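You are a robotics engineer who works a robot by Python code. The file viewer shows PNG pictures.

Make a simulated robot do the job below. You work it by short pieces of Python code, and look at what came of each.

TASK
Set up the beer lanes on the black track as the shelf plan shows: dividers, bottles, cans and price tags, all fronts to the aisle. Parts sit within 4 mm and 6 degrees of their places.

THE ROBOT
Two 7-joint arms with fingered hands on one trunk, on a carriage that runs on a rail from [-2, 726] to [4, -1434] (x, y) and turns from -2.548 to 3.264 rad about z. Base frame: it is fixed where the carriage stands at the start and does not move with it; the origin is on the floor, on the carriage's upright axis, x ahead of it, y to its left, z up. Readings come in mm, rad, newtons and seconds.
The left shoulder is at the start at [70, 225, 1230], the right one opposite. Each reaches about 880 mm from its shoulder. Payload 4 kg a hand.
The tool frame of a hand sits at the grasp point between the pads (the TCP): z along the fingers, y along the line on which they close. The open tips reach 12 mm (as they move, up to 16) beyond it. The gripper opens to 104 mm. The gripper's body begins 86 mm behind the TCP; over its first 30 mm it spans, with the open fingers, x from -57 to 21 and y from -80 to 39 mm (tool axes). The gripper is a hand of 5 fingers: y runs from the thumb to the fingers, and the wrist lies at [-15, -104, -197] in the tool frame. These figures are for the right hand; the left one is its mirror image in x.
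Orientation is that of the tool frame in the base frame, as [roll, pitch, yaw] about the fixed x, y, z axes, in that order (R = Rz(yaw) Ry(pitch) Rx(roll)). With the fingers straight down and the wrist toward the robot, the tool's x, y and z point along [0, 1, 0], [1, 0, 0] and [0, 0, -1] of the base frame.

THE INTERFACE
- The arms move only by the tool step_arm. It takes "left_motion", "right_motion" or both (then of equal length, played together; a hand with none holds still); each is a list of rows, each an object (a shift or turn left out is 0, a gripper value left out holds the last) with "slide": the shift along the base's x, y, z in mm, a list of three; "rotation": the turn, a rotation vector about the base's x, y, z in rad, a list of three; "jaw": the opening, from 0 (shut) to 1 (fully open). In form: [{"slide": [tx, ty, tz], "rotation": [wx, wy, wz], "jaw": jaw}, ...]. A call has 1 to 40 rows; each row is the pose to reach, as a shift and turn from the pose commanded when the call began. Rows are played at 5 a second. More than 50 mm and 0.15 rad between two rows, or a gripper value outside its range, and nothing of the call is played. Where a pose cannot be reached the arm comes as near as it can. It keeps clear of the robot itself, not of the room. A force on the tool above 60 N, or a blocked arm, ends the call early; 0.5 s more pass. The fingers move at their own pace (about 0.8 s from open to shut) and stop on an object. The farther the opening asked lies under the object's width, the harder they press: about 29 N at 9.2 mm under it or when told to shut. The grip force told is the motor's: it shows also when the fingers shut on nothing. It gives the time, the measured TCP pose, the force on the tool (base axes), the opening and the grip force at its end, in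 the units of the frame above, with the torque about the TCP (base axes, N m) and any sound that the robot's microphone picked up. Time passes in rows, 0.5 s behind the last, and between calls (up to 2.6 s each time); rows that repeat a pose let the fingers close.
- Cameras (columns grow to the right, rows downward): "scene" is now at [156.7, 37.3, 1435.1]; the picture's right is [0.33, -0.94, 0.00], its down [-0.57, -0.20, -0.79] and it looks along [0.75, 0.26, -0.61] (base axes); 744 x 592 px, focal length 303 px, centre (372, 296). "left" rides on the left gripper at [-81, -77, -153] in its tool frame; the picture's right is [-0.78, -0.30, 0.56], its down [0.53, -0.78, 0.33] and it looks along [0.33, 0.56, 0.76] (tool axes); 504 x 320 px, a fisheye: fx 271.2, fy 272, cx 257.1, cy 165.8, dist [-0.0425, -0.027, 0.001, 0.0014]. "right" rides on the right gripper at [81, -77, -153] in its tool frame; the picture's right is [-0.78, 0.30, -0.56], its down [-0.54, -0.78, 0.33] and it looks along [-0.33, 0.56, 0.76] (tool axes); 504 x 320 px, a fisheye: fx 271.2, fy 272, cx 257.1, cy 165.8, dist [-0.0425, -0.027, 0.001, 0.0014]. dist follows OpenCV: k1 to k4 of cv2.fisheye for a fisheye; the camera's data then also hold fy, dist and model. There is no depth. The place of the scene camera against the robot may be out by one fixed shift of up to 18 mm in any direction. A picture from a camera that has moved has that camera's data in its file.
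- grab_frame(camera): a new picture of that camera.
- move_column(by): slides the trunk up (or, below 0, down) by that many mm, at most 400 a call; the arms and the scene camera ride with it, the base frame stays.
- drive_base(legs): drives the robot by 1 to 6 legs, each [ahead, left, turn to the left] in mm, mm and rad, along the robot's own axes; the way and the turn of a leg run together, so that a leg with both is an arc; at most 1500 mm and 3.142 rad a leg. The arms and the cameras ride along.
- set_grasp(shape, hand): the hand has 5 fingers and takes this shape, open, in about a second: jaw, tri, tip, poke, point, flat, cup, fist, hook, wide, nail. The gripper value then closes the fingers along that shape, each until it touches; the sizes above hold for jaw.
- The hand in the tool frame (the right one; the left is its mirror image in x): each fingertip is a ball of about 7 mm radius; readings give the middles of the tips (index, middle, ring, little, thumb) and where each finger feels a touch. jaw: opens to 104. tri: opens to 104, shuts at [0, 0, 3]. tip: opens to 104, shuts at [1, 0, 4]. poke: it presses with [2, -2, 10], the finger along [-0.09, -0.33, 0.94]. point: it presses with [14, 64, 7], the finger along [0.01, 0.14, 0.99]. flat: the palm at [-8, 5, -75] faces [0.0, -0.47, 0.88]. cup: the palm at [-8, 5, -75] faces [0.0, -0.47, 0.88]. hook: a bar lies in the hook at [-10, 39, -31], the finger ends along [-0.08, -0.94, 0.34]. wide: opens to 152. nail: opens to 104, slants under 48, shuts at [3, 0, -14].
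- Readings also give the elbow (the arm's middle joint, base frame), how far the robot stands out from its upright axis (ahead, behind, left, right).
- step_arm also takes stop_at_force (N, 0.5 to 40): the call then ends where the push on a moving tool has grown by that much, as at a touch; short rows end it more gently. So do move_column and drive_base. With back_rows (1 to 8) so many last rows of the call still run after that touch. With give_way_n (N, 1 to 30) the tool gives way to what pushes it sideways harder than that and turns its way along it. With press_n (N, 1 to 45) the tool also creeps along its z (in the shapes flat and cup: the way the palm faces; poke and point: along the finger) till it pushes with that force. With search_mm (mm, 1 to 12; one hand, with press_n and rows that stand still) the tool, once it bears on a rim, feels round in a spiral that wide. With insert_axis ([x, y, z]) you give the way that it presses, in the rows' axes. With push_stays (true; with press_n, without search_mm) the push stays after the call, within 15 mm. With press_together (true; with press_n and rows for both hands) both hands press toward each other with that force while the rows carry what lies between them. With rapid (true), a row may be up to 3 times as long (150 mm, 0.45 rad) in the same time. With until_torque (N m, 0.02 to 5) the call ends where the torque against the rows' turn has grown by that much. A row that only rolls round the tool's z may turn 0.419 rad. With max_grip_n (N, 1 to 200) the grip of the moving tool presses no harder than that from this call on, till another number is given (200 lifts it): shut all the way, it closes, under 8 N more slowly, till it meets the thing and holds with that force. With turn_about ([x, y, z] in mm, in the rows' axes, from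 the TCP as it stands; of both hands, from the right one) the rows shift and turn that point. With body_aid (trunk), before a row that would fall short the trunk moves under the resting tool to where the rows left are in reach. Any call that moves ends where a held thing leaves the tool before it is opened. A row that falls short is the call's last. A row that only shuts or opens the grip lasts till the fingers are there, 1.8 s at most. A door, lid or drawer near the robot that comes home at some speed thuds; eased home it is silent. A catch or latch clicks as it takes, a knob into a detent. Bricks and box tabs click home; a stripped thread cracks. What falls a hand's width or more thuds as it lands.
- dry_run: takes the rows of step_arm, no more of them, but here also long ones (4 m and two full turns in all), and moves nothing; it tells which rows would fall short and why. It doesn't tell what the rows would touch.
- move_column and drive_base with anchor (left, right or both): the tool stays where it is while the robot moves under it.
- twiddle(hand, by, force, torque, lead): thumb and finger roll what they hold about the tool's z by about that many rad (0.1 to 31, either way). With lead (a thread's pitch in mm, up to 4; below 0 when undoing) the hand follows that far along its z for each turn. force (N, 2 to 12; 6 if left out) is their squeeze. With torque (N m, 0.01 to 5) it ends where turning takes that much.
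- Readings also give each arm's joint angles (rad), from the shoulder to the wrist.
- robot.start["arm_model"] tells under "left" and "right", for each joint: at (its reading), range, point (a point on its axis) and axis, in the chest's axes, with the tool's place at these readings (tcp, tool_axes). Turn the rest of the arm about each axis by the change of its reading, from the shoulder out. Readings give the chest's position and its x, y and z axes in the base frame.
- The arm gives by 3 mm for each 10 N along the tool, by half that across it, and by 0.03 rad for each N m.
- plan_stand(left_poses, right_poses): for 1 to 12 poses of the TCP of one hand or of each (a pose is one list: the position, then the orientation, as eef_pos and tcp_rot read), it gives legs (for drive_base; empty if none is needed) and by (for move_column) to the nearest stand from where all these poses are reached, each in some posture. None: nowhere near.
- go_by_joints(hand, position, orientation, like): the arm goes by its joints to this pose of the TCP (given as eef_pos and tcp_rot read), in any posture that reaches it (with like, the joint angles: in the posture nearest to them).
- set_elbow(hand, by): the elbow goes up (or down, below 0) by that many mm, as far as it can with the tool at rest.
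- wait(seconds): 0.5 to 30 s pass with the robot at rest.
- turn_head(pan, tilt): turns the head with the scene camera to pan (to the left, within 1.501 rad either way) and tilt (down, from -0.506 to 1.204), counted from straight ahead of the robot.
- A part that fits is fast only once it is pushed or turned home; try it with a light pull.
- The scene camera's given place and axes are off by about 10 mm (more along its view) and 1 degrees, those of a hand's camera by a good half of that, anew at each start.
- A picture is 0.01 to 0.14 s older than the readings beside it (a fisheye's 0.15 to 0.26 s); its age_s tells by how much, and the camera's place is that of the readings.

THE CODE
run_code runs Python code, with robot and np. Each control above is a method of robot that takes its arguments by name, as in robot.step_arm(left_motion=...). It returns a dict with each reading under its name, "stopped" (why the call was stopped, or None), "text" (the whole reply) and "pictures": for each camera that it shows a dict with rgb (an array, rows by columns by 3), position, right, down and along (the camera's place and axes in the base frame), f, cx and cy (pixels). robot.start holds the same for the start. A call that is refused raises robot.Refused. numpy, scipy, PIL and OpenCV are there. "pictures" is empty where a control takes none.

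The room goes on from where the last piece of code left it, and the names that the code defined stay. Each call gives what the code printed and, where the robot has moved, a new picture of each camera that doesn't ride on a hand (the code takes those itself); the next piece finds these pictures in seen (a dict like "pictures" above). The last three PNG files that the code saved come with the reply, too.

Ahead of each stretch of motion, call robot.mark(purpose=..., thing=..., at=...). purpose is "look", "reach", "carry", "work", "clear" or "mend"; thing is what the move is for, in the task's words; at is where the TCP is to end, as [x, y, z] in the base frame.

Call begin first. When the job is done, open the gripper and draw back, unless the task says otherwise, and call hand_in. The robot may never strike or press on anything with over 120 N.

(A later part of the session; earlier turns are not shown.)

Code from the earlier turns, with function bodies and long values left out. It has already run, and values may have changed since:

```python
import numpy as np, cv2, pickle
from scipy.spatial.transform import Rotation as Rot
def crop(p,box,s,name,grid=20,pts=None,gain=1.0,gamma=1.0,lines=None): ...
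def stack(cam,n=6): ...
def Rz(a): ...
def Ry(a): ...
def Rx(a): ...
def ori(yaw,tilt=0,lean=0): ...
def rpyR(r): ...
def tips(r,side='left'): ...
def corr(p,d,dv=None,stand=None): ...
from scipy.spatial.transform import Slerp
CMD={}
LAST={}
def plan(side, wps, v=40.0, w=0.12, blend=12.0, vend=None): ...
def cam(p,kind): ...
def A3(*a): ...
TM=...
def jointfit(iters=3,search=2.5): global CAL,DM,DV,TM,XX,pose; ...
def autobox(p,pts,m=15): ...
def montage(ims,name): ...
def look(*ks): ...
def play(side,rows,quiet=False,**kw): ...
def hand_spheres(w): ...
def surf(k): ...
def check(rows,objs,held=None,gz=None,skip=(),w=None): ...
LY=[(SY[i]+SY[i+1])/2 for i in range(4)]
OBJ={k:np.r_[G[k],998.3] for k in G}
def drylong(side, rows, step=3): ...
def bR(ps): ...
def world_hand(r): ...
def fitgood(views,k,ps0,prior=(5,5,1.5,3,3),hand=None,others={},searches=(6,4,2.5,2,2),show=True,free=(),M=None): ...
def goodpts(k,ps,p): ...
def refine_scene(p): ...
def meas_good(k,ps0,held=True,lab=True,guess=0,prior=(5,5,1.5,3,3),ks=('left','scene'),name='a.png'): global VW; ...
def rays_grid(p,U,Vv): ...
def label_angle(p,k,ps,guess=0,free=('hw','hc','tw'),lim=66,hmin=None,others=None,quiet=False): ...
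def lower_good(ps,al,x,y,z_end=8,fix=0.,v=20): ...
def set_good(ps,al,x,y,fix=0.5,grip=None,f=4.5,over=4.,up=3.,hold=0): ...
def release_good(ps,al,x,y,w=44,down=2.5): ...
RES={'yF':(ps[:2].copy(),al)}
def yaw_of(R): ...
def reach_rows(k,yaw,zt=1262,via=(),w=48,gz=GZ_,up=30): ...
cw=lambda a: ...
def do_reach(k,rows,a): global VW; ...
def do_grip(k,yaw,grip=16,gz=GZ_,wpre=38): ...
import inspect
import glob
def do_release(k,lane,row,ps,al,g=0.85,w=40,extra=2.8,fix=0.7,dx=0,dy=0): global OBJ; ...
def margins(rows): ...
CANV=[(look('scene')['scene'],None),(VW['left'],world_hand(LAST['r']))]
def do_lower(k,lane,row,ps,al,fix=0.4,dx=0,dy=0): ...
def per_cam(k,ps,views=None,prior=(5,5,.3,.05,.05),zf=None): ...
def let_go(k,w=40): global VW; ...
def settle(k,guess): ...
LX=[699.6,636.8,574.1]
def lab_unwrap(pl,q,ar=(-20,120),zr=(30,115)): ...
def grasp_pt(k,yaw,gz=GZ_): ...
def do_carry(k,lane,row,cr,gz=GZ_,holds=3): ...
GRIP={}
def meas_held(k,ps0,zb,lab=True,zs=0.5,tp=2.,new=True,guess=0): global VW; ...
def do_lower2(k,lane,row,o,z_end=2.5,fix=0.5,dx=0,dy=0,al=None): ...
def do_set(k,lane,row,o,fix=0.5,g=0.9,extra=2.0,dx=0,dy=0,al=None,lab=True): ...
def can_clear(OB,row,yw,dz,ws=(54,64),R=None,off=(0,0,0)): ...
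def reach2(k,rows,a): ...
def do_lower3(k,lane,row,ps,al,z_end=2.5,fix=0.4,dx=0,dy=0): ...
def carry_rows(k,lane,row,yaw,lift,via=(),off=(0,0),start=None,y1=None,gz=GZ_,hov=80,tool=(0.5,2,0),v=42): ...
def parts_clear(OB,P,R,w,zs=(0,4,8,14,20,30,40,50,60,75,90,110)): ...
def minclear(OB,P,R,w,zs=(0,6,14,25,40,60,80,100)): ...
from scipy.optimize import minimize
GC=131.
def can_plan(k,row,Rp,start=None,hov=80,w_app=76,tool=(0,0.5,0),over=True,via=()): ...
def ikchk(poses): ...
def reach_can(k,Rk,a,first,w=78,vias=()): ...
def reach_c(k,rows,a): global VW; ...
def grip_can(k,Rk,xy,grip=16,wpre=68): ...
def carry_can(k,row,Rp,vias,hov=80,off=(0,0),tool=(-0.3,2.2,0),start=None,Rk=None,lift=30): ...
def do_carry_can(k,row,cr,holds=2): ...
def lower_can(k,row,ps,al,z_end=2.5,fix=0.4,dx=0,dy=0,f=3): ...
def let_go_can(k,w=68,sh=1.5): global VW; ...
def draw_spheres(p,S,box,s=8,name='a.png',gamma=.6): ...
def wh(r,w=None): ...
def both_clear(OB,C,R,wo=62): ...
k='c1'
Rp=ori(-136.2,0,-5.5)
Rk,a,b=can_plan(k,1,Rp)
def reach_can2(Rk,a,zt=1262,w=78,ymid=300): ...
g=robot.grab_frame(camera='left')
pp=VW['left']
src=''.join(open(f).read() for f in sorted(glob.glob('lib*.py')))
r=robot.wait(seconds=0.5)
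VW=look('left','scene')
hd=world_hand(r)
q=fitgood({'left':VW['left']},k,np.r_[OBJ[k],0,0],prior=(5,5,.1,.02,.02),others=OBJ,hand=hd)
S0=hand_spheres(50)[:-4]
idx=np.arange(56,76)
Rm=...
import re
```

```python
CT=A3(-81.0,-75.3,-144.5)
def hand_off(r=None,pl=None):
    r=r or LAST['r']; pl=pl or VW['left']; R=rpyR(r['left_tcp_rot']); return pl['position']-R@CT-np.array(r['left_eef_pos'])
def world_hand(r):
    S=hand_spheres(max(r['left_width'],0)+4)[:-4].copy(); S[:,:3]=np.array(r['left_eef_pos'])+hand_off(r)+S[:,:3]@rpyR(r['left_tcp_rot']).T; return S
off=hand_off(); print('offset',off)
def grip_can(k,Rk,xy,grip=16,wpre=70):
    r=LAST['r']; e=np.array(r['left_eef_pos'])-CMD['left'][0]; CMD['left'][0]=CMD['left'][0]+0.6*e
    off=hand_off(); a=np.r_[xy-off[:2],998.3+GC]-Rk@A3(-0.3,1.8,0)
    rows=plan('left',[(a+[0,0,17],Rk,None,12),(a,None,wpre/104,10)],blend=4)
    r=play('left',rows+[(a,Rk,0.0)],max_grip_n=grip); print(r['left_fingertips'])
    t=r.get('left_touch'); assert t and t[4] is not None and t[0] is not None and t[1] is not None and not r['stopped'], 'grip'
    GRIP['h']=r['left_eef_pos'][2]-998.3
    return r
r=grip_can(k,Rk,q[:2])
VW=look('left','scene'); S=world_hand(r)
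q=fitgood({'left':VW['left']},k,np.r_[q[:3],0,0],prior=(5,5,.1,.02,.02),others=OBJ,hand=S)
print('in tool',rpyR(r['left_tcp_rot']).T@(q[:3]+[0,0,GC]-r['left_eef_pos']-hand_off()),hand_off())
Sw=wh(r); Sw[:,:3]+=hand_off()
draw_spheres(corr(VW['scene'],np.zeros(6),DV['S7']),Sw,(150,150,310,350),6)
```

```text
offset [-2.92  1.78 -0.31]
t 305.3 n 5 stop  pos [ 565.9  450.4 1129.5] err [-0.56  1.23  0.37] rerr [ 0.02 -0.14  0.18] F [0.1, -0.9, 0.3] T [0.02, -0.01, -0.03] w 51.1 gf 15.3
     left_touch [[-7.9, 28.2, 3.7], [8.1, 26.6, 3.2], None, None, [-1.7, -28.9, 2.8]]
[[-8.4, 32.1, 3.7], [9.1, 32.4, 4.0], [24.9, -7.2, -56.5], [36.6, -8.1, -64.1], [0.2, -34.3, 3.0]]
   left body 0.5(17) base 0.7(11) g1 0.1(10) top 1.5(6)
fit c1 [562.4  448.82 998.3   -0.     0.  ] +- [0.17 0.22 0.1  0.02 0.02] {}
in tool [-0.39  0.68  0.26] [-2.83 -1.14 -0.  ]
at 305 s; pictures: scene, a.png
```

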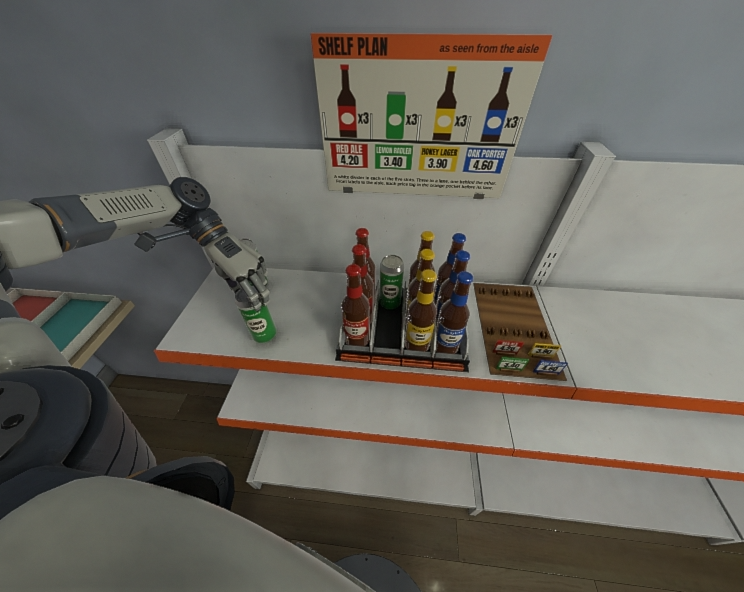

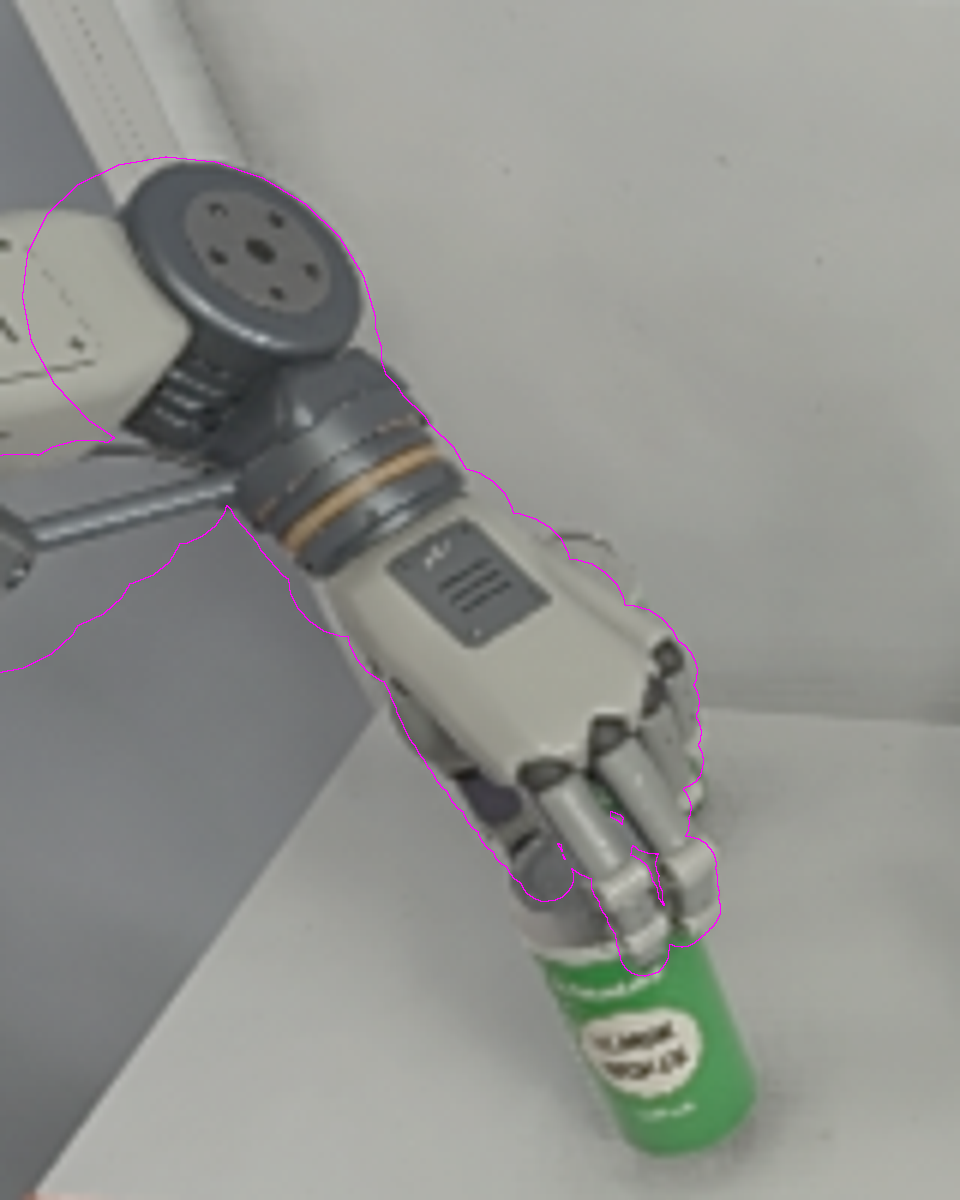

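```python
cr=carry_can(k,1,Rp,[(575,405,1250),(612,290,1385)],off=(-2,0),tool=(-0.3,0.3,0))
print(len(cr),check(cr,OBJ,k,GC,w=55),drylong('left',cr,2))
o=do_carry_can(k,1,cr)
print(hand_off())
```

```text
every row is in reach
left 
21 ((np.float64(18.8), 'yB', 20.0), (np.float64(7.3), 'c3', 16.333333333333332)) True
t 310.1 n 23 stop  pos [ 635.2  148.5 1211.6] err [-0.02  1.73 -2.27] rerr [-0.23 -0.09  0.25] F [0.28, -0.24, -3.6] T [-0.01, -0.02, -0.01] w 48.8 gf 16.2
     left_touch [[-8.6, 26.9, 4.1], [7.5, 26.5, 2.0], None, None, [0.7, -29.6, 3.7]]
[1.47, 0.812, -1.47, 1.108, 2.238, -1.604, -1.62] [[-9.0, 31.1, 4.7], [9.1, 30.3, 4.2], [24.3, -4.1, -66.1], [36.9, -4.7, -70.1], [0.2, -34.3, 3.0]]
  left base [ 635.64  142.19 1083.11] tilt [-2.14 -1.25] top [ 632.48  147.61 1227.97]
  both base [ 632.18  148.36 1083.38] tilt [-0.13  0.73] top [ 634.03  148.68 1228.37]
 scene base [ 631.32  148.19 1080.45] tilt [-0.44  2.36] top [ 637.3   149.31 1225.32]
label c1 1.4 +- 0.4 {'hw': 46.3, 'hc': 74.5, 'tw': 33.7} rms 19.4 px 440 cam az 2
[-0.9  -0.83  2.13]
at 310 s; pictures: scene, a.png
```

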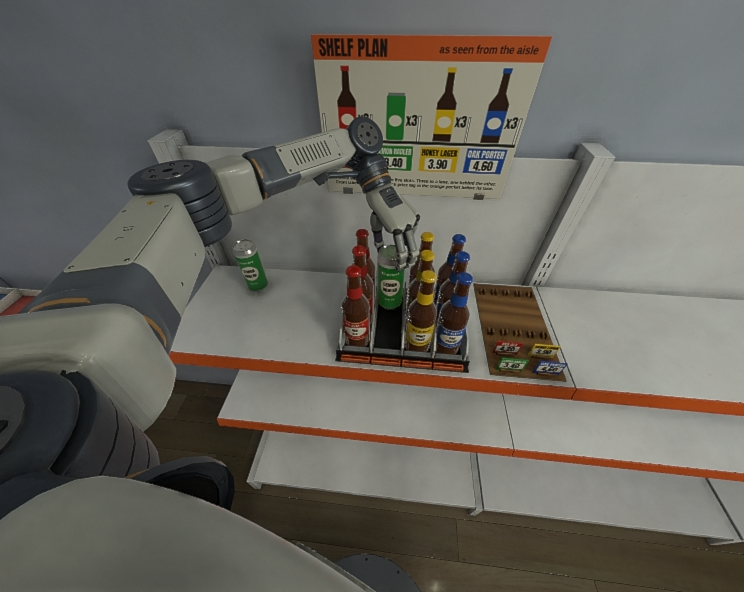

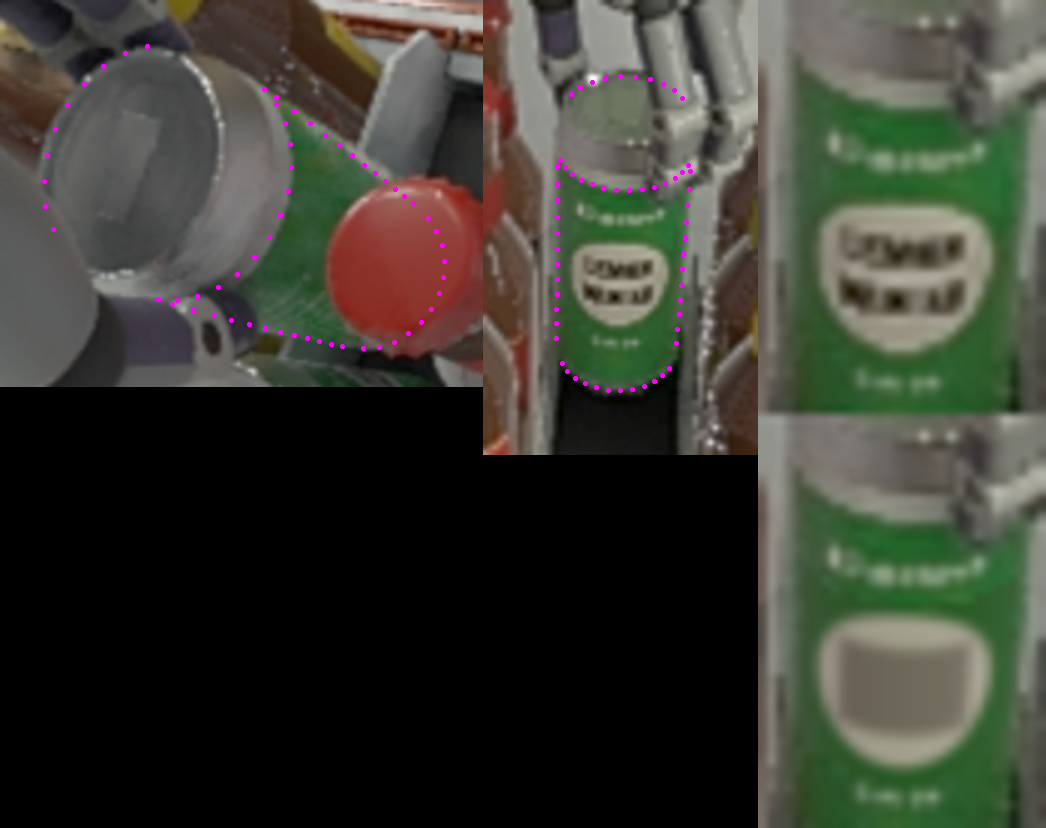

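```python
def true_tcp(): return np.array(LAST['r']['left_eef_pos'])+hand_off()
T=true_tcp(); print(T,CMD['left'][0])
GRIP['h']=131.1
o=meas_held(k,A3(633,148),T[2]-GRIP['h'],zs=0.4,tp=1.,new=False)
Rm=rpyR(LAST['r']['left_tcp_rot'])
OB={q_:v for q_,v in OBJ.items() if q_!=k}
for dx_ in (0,1,2,3):
  for dy_ in (-2,-1,0):
    P=T+[dx_,dy_,-79.6]; print(dx_,dy_,P,{a_:b_[:2] for a_,b_ in parts_clear(OB,P,Rz(-1.2)@Rm,53).items()})
```

```text
[ 634.3   147.67 1213.73] [ 635.22  146.77 1213.87]
  left base [ 634.93  145.92 1083.03] tilt [-0.72 -0.82] top [ 632.86  147.73 1228.01]
  both base [ 632.22  148.62 1083.06] tilt [0.03 0.73] top [ 634.08  148.54 1228.04]
 scene base [ 629.67  148.34 1082.72] tilt [-0.39  2.05] top [ 634.87  149.34 1227.62]
label c1 1.8 +- 0.4 {'hw': 46.1, 'hc': 74.3, 'tw': 33.5} rms 19.4 px 440 cam az 2
0 -2 [ 634.3   145.67 1134.13] {'wrist': (6.5, 'rM'), 'thumb': (6.6, 'c3'), 'mid': (6.9, 'yB'), 'lit': (7.5, 'yB')}
0 -1 [ 634.3   146.67 1134.13] {'wrist': (6.1, 'rM'), 'thumb': (7.2, 'c3'), 'mid': (7.8, 'yB'), 'lit': (8.3, 'yB')}
0 0 [ 634.3   147.67 1134.13] {'wrist': (5.7, 'rM'), 'thumb': (7.7, 'c3'), 'mid': (8.7, 'yB'), 'lit': (9.1, 'yB')}
1 -2 [ 635.3   145.67 1134.13] {'thumb': (5.8, 'c3'), 'mid': (6.4, 'yB'), 'wrist': (6.5, 'rM'), 'lit': (8.1, 'yB')}
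1 -1 [ 635.3   146.67 1134.13] {'wrist': (6.1, 'rM'), 'thumb': (6.4, 'c3'), 'mid': (7.3, 'yB'), 'lit': (8.9, 'yB')}
1 0 [ 635.3   147.67 1134.13] {'wrist': (5.7, 'rM'), 'thumb': (6.9, 'c3'), 'mid': (8.2, 'yB'), 'lit': (9.7, 'yB')}
2 -2 [ 636.3   145.67 1134.13] {'thumb': (5.1, 'c3'), 'mid': (6.0, 'yB'), 'wrist': (6.6, 'rM'), 'ring': (8.6, 'yB')}
2 -1 [ 636.3   146.67 1134.13] {'thumb': (5.6, 'c3'), 'wrist': (6.1, 'rM'), 'mid': (6.9, 'yB'), 'lit': (9.5, 'yB')}
2 0 [ 636.3   147.67 1134.13] {'wrist': (5.7, 'rM'), 'thumb': (6.2, 'c3'), 'mid': (7.8, 'yB'), 'lit': (10.3, 'yB')}
3 -2 [ 637.3   145.67 1134.13] {'thumb': (4.3, 'c3'), 'mid': (5.6, 'yB'), 'wrist': (6.6, 'rM'), 'ring': (8.8, 'yB')}
3 -1 [ 637.3   146.67 1134.13] {'thumb': (4.8, 'c3'), 'wrist': (6.2, 'rM'), 'mid': (6.5, 'yB'), 'ring': (9.8, 'yB')}
3 0 [ 637.3   147.67 1134.13] {'thumb': (5.4, 'c3'), 'wrist': (5.8, 'rM'), 'mid': (7.4, 'yB'), 'palm': (10.6, 'rM')}
at 310 s; pictures: a.png
```

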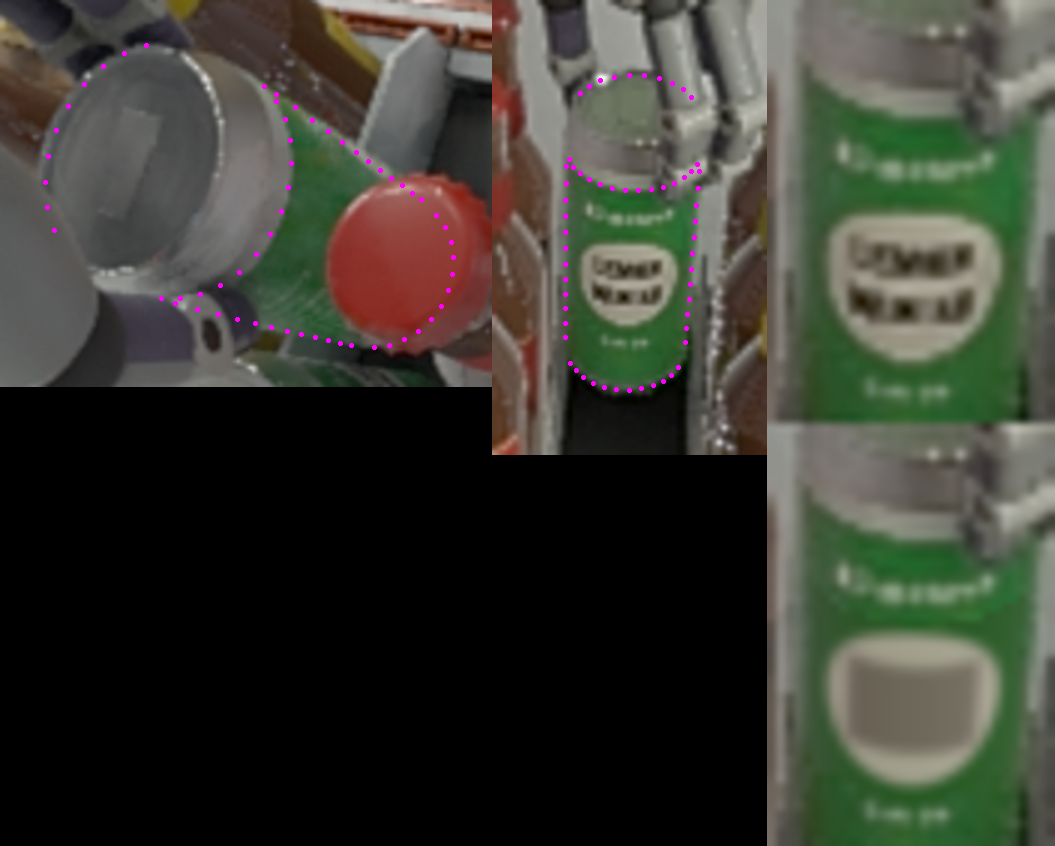

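```python
def lower_can2(k,row,ps,al,shift,rot,z_end=2.5,f=3):
    p,R=CMD['left']; T=true_tcp(); dR=Rz(-al)@Ry(rot[1])@Rx(rot[0]); dz=TM['zf']+z_end+GRIP['h']-T[2]
    OB={q:v for q,v in OBJ.items() if q!=k}
    print('model clearance',parts_clear(OB,T+[*shift,dz-z_end],dR@rpyR(LAST['r']['left_tcp_rot']),53))
    rows=plan('left',[(p+[*shift,-8],dR@R,None,5),(p+[*shift,dz],None,None,5)],blend=4)
    r=play('left',rows+[rows[-1]]*2,stop_at_force=f); print(r['left_fingertips'])
    if r['stopped']: print('STOP',r['stopped'])
    return meas_can(k,row)
def meas_can(k,row,zb=None,zs=0.4):
    global VW
    VW=look('left','scene'); VW['scene']=corr(VW['scene'],np.zeros(6),DV['S7']); T=true_tcp(); print('true tcp',T)
    return meas_held(k,T[:2],T[2]-GRIP['h'] if zb is None else zb,zs=zs,tp=1.2,new=False)
o=lower_can2(k,1,o['ps'],1.4,(2.4,-1.0),(0,-0.7))
```

```text
model clearance {'thumb': (5.3, 'c3', 0, -11), 'mid': (6.8, 'yB', 0, 4), 'wrist': (6.8, 'rM', 0, -140), 'lit': (9.0, 'yB', 8, -80)}
t 313.9 n 18 stop  pos [ 636.4  145.6 1135.9] err [-1.22 -0.17 -0.76] rerr [ 0.04 -0.09  0.45] F [0.08, -0.02, -3.35] T [-0.03, 0.03, -0.01] w 48.9 gf 15.6
     left_touch [[-8.2, 27.1, 4.0], [7.4, 26.8, 3.6], None, None, [-0.5, -29.7, 4.8]]
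[[-9.0, 31.1, 4.7], [9.1, 30.3, 4.2], [24.3, -4.1, -66.1], [36.9, -4.7, -70.1], [0.2, -34.3, 3.0]]
true tcp [ 635.52  147.31 1134.45]
Traceback (most recent call last):
  File "code188", line 13, in <module>
    o=lower_can2(k,1,o['ps'],1.4,(2.4,-1.0),(0,-0.7))
  File "code188", line 8, in lower_can2
    return meas_can(k,row)
  File "code188", line 12, in meas_can
    return meas_held(k,T[:2],T[2]-GRIP['h'] if zb is None else zb,zs=zs,tp=1.2,new=False)
  File "code140", line 7, in meas_held
    q=fitgood({v:VW[v] for v in vs},k,x0,prior=(5,5,zs,tp,tp),hand=hd,others=OBJ,show=False,searches=(6,4,2.5,2,2) if n=='left' else (4,2.5,2,2) if n=='both' else (2,2,2)); out[n]=q
ValueError: need at least one array to concatenate
at 314 s; pictures: scene
```

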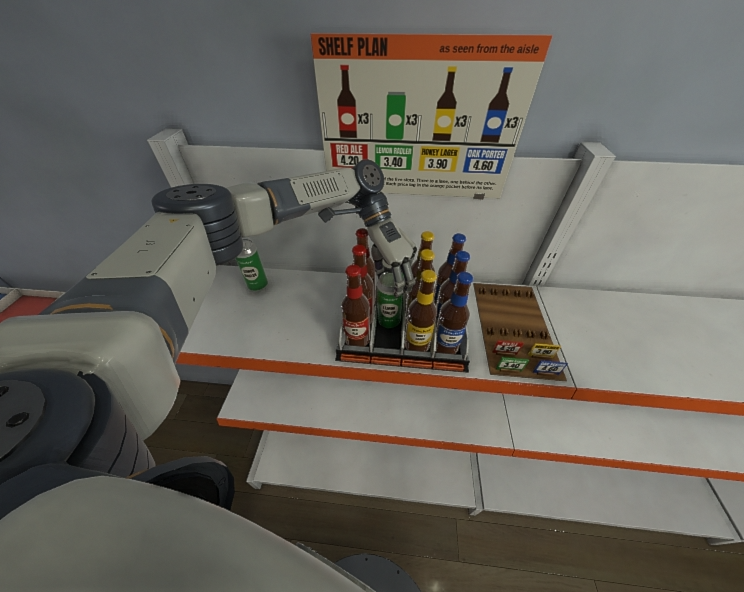

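```python
def meas_scene(k,xy,zb,zs=0.4,tp=1.0,new=True):
    global VW
    if new: VW=look('left','scene'); VW['scene']=corr(VW['scene'],np.zeros(6),DV['S7'])
    p=VW['scene']; q=fitgood({'scene':p},k,np.r_[xy[:2],zb,0,0],prior=(5,5,zs,tp,tp),hand=world_hand(LAST['r']),others=OBJ,searches=(4,2.5,2,2))
    print('top',q[:3]+bR(q)@A3(0,0,145)); al,_,I=label_angle(p,k,q,0,span=12,others=OBJ)
    montage([crop(p,autobox(p,goodpts(k,q,p),30),7,'a.png',grid=0,gamma=.7,pts=goodpts(k,q,p)),I,crop(VW['left'],(100,40,460,320),2,'a.png',grid=0,gamma=.7)],'a.png')
    return dict(ps=q,al=al)
o=meas_scene(k,A3(636,147),1004.6,new=False)
o2=meas_scene(k,A3(636,147),1004.6,new=False,tp=0.1)
```

```text
scene body 0.3(16) base 0.1(12) g1 0.1(9) top 0.8(5)
fit c1 [ 635.71  146.3  1004.69   -0.9     0.54] +- [0.67 0.46 0.4  0.35 0.33] {}
top [ 637.06  148.59 1149.67]
label c1 -0.3 +- 0.5 {'hw': 44.7, 'hc': 73.8, 'tw': 35.4} rms 15.8 px 341 cam az 2
   scene body 0.4(20) base 0.1(12) g1 0.2(8) top 0.1(2)
fit c1 [ 635.92  147.16 1004.68   -0.02    0.02] +- [0.52 0.27 0.39 0.1  0.1 ] {}
top [ 635.96  147.21 1149.68]
label c1 -0.7 +- 0.5 {'hw': 44.7, 'hc': 74.6, 'tw': 35.4} rms 15.9 px 337 cam az 2
at 314 s; pictures: a.png
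```

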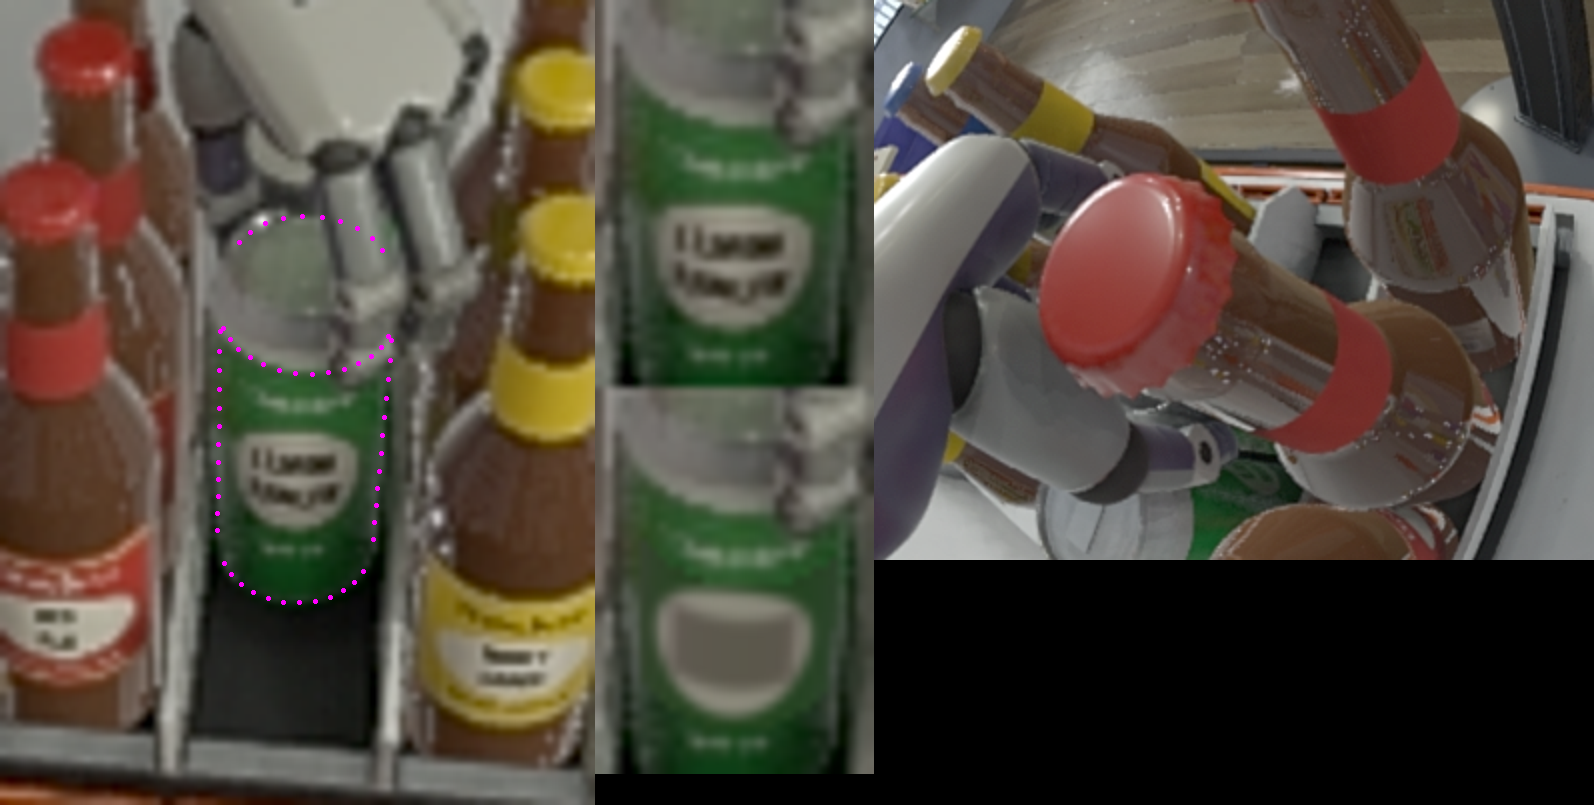

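```python
p_,R_=CMD['left']; q=p_+[0.6,0,0]
r=play('left',[(q+[0,0,-z],R_,0.) for z in (1.2,2.6,3.6,3.6)])
o=meas_scene(k,A3(636.5,147),1003.0,zs=0.2,tp=0.5)
```

```text
t 314.8 n 4 stop  pos [ 638.4  146.6 1134.8] err [0.18 0.83 1.74] rerr [-0.05 -0.17  0.45] F [-0.1, 0.1, -1.8] T [0.01, -0.02, 0.02] w 48.9 gf 15.9
     left_touch [[-7.7, 26.9, 3.8], [7.8, 27.0, 2.9], None, None, [-1.2, -29.8, 4.4]]
   scene body 0.5(20) base 0.2(12) g1 0.1(7) top 1.1(4)
fit c1 [ 635.82  146.7  1003.03    0.02    0.6 ] +- [0.58 0.44 0.2  0.31 0.3 ] {}
top [ 637.34  146.66 1148.02]
label c1 -0.4 +- 0.5 {'hw': 45.0, 'hc': 73.7, 'tw': 35.9} rms 15.7 px 342 cam az 1
at 315 s; pictures: scene, a.png
```

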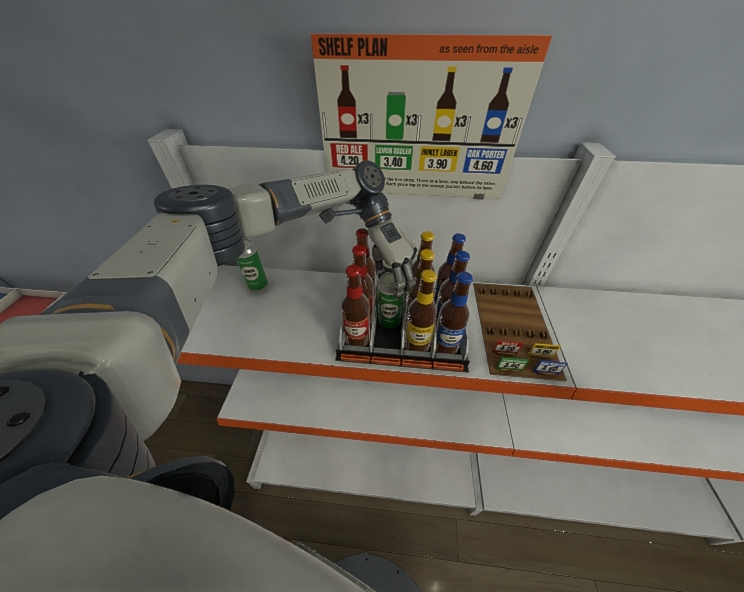

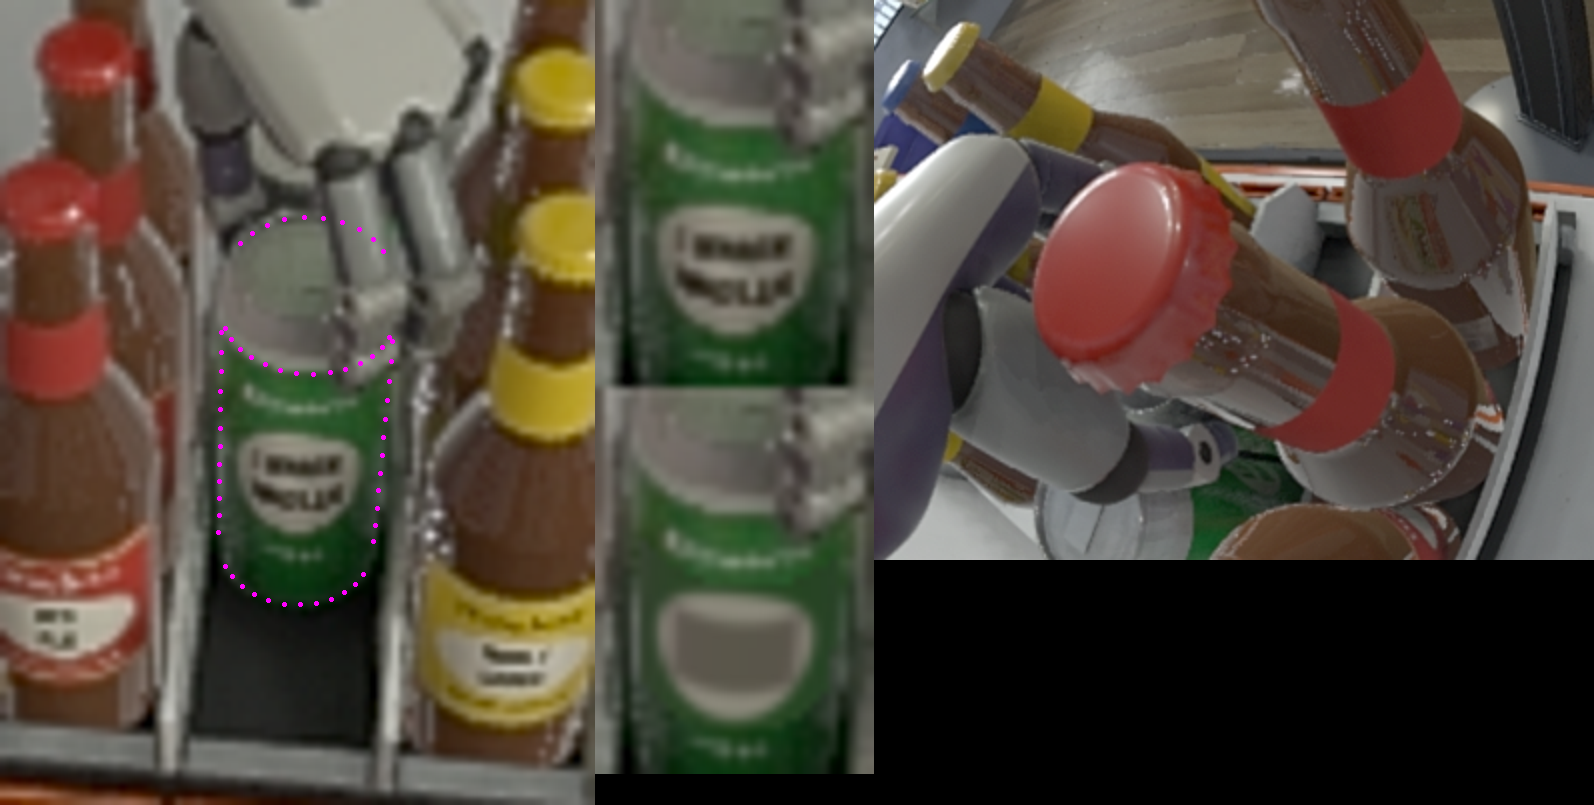

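```python
let_go_can(k,w=63,sh=-1.2)
o=meas_scene(k,A3(636.5,147),1002.9,zs=0.1,tp=0.05,new=False)
OBJ[k]=np.r_[o['ps'][:2]+[0.4,0],1002.9]; RES[k]=(OBJ[k][:2],o['al'])
OBJ['c3']=A3(700.3,147.9,1002.9); OBJ['rF']=A3(573.4,218.3,1002.9); OBJ['yM']=A3(572.4,75.6,1002.9)
k='c2'
OB={q_:v for q_,v in OBJ.items() if q_!=k}; C=A3(LX[2],LY[1],1002.9+GC)
def both_clear(OB,C,R,wo=62): return min(minclear(OB,C-R@A3(-0.4,1.5,0),R,54),minclear(OB,C-R@A3(-0.4,0.5,0),R,wo))
for y0 in (-135,-50,50):
    best=None
    for l0 in (-6,2):
        f=lambda x:-both_clear(OB,C,ori(x[0],np.clip(x[1],-5,5),np.clip(x[2],-12,12)))+0.02*abs(x[1])+0.02*abs(x[2])
        s=minimize(f,[y0,0,l0],method='Nelder-Mead',options=dict(maxfev=150,initial_simplex=np.array([[y0,0,l0],[y0+5,0,l0],[y0,3,l0],[y0,0,l0+4]])))
        if best is None or s.fun<best.fun: best=s
    x=best.x; R=ori(x[0],np.clip(x[1],-5,5),np.clip(x[2],-12,12))
    print(y0,x.round(1),'open',parts_clear(OB,C-R@A3(-0.4,0.5,0),R,62))
```

```text
t 315.7 n 1 stop  pos [ 639.1  147.7 1131.5] err [-0.01  1.13 -1.56] rerr [ 0.04 -0.09  0.45] F [0.1, -0.6, 0.8] T [-0.01, 0.01, 0.01] w 64.9 gf 0.1
[[-9.3, 39.0, 3.7], [8.6, 38.5, 3.1], [24.7, -7.1, -62.6], [37.6, -6.0, -68.6], [0.1, -41.3, 3.1]]
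   scene body 0.5(20) base 0.2(12) g1 0.1(8) top 0.5(3)
fit c1 [ 635.67  146.22 1002.9     0.01    0.01] +- [0.38 0.26 0.1  0.05 0.05] {}
top [ 635.69  146.2  1147.9 ]
label c1 -0.1 +- 0.5 {'hw': 44.8, 'hc': 74.0, 'tw': 36.5} rms 15.7 px 331 cam az 1
-135 [-135.3   -0.    -5.4] open {'thumb': (5.0, 'c1', 0, -4), 'mid': (5.0, 'yM', 0, 4), 'wrist': (5.3, 'rB', 0, -140), 'palm': (11.4, 'rB', 0, -125)}
-50 [-53.6   5.   -2.9] open {'idx': (3.0, 'yM', 0, -1), 'mid': (3.0, 'c1', 0, 4), 'palm': (3.6, 'rF', 0, -112), 'thumb': (6.8, 'rF', 0, -4)}
50 [ 51.7   1.8 -12. ] open {'idx': (4.5, 'c1', 0, 3), 'mid': (4.5, 'rF', 0, 4), 'palm': (4.7, 'yM', 0, -112), 'thumb': (6.0, 'yM', 0, -11)}
at 316 s; pictures: scene, a.png
```

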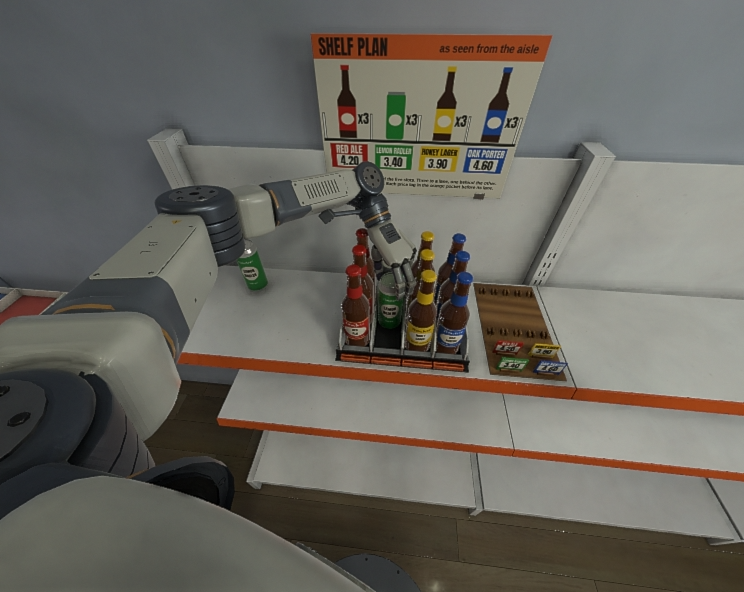

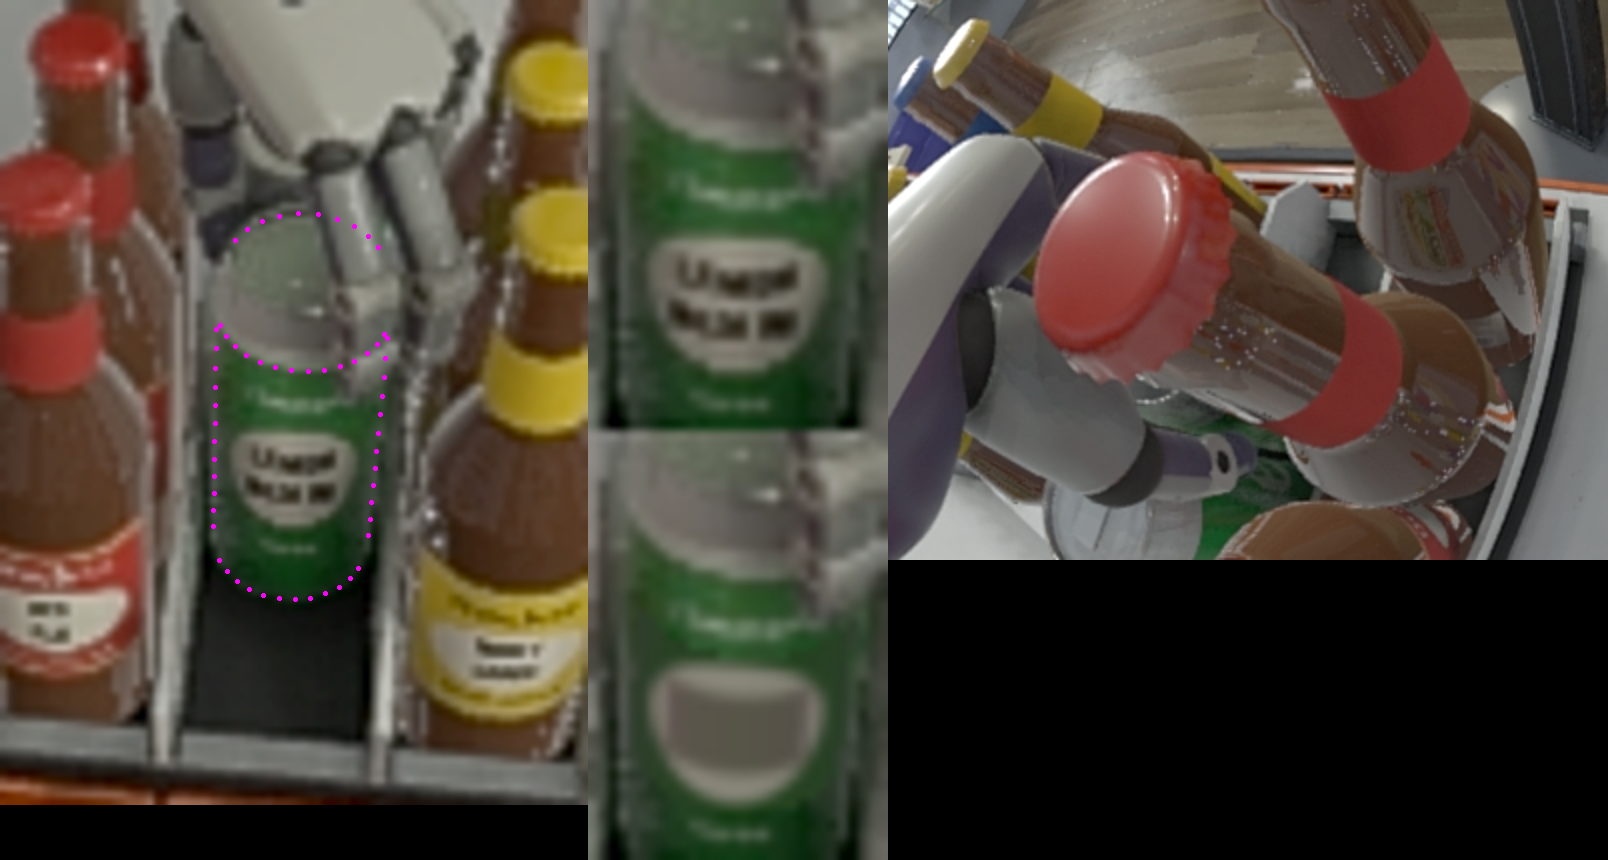

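```python
Rp=ori(51.7,1.8,-12); Rk,a,b=can_plan(k,2,Rp)
def reach_can3(Rk,a,y1,zt=1264,w=78,ymid=300):
    p,R=CMD['left']; d=a[:2]-p[:2]; d/=np.linalg.norm(d); t=(ymid-p[1])/d[1]
    pts=[A3(p[0],p[1],zt-14),np.r_[p[:2]+d*22,zt],np.r_[p[:2]+d*t,zt-2],np.r_[a[:2]-d*28,a[2]+66],a+[0,0,42]]
    L=np.r_[0,np.cumsum(np.linalg.norm(np.diff(pts,axis=0),axis=1))]; y0=yaw_of(R)
    s=Slerp([0,1],Rot.from_matrix([Rz(-y0)@R,Rz(-y1)@Rk])); Rf=lambda f:Rz(y0+(y1-y0)*f)@s(f).as_matrix()
    W=[(p+[0,0,22],None,None,10),(pts[0],None,None,28)]+[(q,Rf(min(l/L[-2],1)),w/104,44 if i<len(L)-2 else 20) for i,(q,l) in enumerate(zip(pts[1:],L[1:]))]+[(a+[0,0,33],None,None,8)]
    return plan('left',W,w=0.145)
for Rp,y1 in ((ori(51.7,1.8,-12),64.5),(ori(-53.6,5,-2.9),-40.8)):
    Rk,a,b=can_plan(k,2,Rp)
    rows=reach_can3(Rk,a,y1)
    print(len(rows),check(rows[:3],OBJ)[0],check(rows[3:],OBJ,skip=(k,))[0],check(rows[3:],OBJ)[0])
    cr=carry_can(k,2,Rp,[(718,490,1230),(632,290,1385)],off=(-2,0),start=a,Rk=Rk,tool=(-0.3,1,0))
    low=[(cr[-1][0]+[2,0,-z],Rp,55/104) for z in (10,40,80)]
    print(len(cr),check(cr,OBJ,k,GC,w=55),check(low,OBJ,k,GC,w=55))
    allr=rows+[(a,Rk,.6)]+cr+low
    print(margins(allr)); print(drylong('left',allr,2))
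```

```text
34 (np.float64(0.3), 'c1', 0.0) (np.float64(15.8), 'yB', 0.0) (np.float64(11.9), 'c2', 30.0)
22 ((np.float64(14.3), 'rF', 21.0), (np.float64(6.8), 'c1', 17.333333333333332)) ((np.float64(4.5), 'c1', 2.0), (np.float64(3.4), 'div2', 2.0))
(np.float64(0.0), array([0.62, 0.86, 0.34, 0.59, 0.76, 0.03, 0.33]), array([ 1.72,  0.48, -2.15,  1.8 ,  1.22, -1.82,  2.67]))
left hand would fall short: row 14, 15, 16, 17, 18, 19, 20, 21, 22, 23, 24, 25, 26, 27, 28, 29, 30 (row 14: joint 6 at its end (1 is at the shoulder); short by 19.0 mm and 3.456 rad; another posture of the arm reaches the last pose; with body_aid the robot looks for a place from which the rows are in reach)
left 
False
22 (np.float64(0.3), 'c1', 0.0) (np.float64(15.3), 'yB', 0.0) (np.float64(15.3), 'yB', 0.0)
22 ((np.float64(14.0), 'yM', 21.0), (np.float64(6.4), 'c1', 21.0)) ((np.float64(3.2), 'c1', 2.0), (np.float64(3.0), 'div1', 2.0))
(np.float64(0.0), array([1.57, 0.94, 1.33, 0.37, 0.72, 0.27, 1.29]), array([ 0.96,  1.17, -1.19,  2.08,  0.89, -0.92,  0.5 ]))
every row is in reach
left 
True
at 316 s; pictures: scene
```

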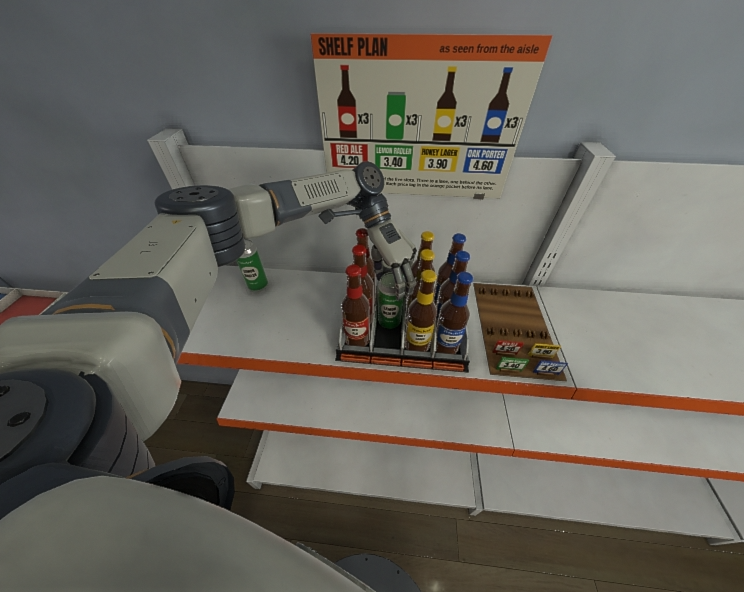

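```python
q=reach_c(k,rows,a); print(hand_off())
ps_=corr(VW['scene'],np.zeros(6),DV['S7'])
for q_ in ('c1','c3','rM','rB','rF','yF','yB','yM'):
    try: fitgood({'scene':ps_},q_,np.r_[OBJ[q_][:2],TM['zf'],0,0],prior=(5,5,.05,.02,.02),others=OBJ)
    except Exception as e: print(q_,e)
```

```text
t 320.6 n 23 stop  pos [ 735.9  532.5 1160.9] err [ 0.88  0.37 -1.37] rerr [0.02 0.13 0.2 ] F [0.0, 0.3, 0.1] T [0.02, 0.02, 0.01] w 79.7 gf 0.2
[1.319, 1.541, -1.539, 1.194, 2.105, -0.787, -0.876] [336.3, 614.1, 1418.8] [[-9.1, 46.3, 4.0], [8.7, 46.0, 4.2], [25.1, -6.5, -55.9], [36.9, -7.9, -61.8], [0.4, -47.2, 3.1]]
   left body 0.6(23) base 0.5(12) g1 0.2(13) top 1.2(10)
fit c2 [733.94 530.41 998.32   0.     0.  ] +- [0.2  0.16 0.1  0.02 0.02] {}
[-0.66  0.64 -0.57]
   scene body 0.4(23) base 0.1(12) g1 0.2(12) top 0.7(8)
fit c1 [ 635.98  146.69 1002.91    0.      0.  ] +- [0.32 0.23 0.05 0.02 0.02] {}
   scene body 0.2(6) g1 0.5(1) top 0.1(10)
fit c3 [ 702.52  148.77 1002.91   -0.      0.  ] +- [0.66 0.4  0.05 0.02 0.02] {}
   scene body 0.6(11) band 0.1(3) b1 0.1(3) b2 0.0(1) cap 0.1(10) top 0.3(6)
fit rM [ 699.01  218.22 1002.91    0.      0.  ] +- [0.5  0.29 0.05 0.02 0.02] {}
   scene body 0.5(11) band 0.7(3) b1 0.2(4) b2 0.3(3) cap 0.3(10) top 0.5(6)
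fit rB [ 637.26  218.08 1002.91    0.01    0.  ] +- [0.45 0.28 0.05 0.02 0.02] {}
   scene body 0.4(23) base 0.8(2) band 0.2(6) b1 0.1(10) b2 0.1(7) cap 0.2(10) top 0.1(6)
fit rF [ 573.78  218.48 1002.91   -0.      0.  ] +- [0.28 0.18 0.05 0.02 0.02] {}
   scene body 0.5(12) band 0.1(3) b1 0.2(2) b2 0.5(1) cap 0.2(10) top 0.2(6)
fit yF [ 700.33   75.56 1002.91    0.      0.  ] +- [0.51 0.28 0.05 0.02 0.02] {}
   scene body 0.6(11) base 0.5(1) band 0.7(3) b1 0.0(3) b2 0.2(2) cap 0.2(10) top 0.2(6)
fit yB [ 635.86   76.9  1002.91   -0.     -0.  ] +- [0.42 0.26 0.05 0.02 0.02] {}
   scene body 0.2(19) base 0.1(1) band 0.3(5) b1 0.1(10) b2 0.1(8) cap 0.2(8) top 0.3(6)
fit yM [ 572.34   75.54 1002.91   -0.     -0.  ] +- [0.27 0.19 0.05 0.02 0.02] {}
at 321 s; pictures: scene, a.png
```

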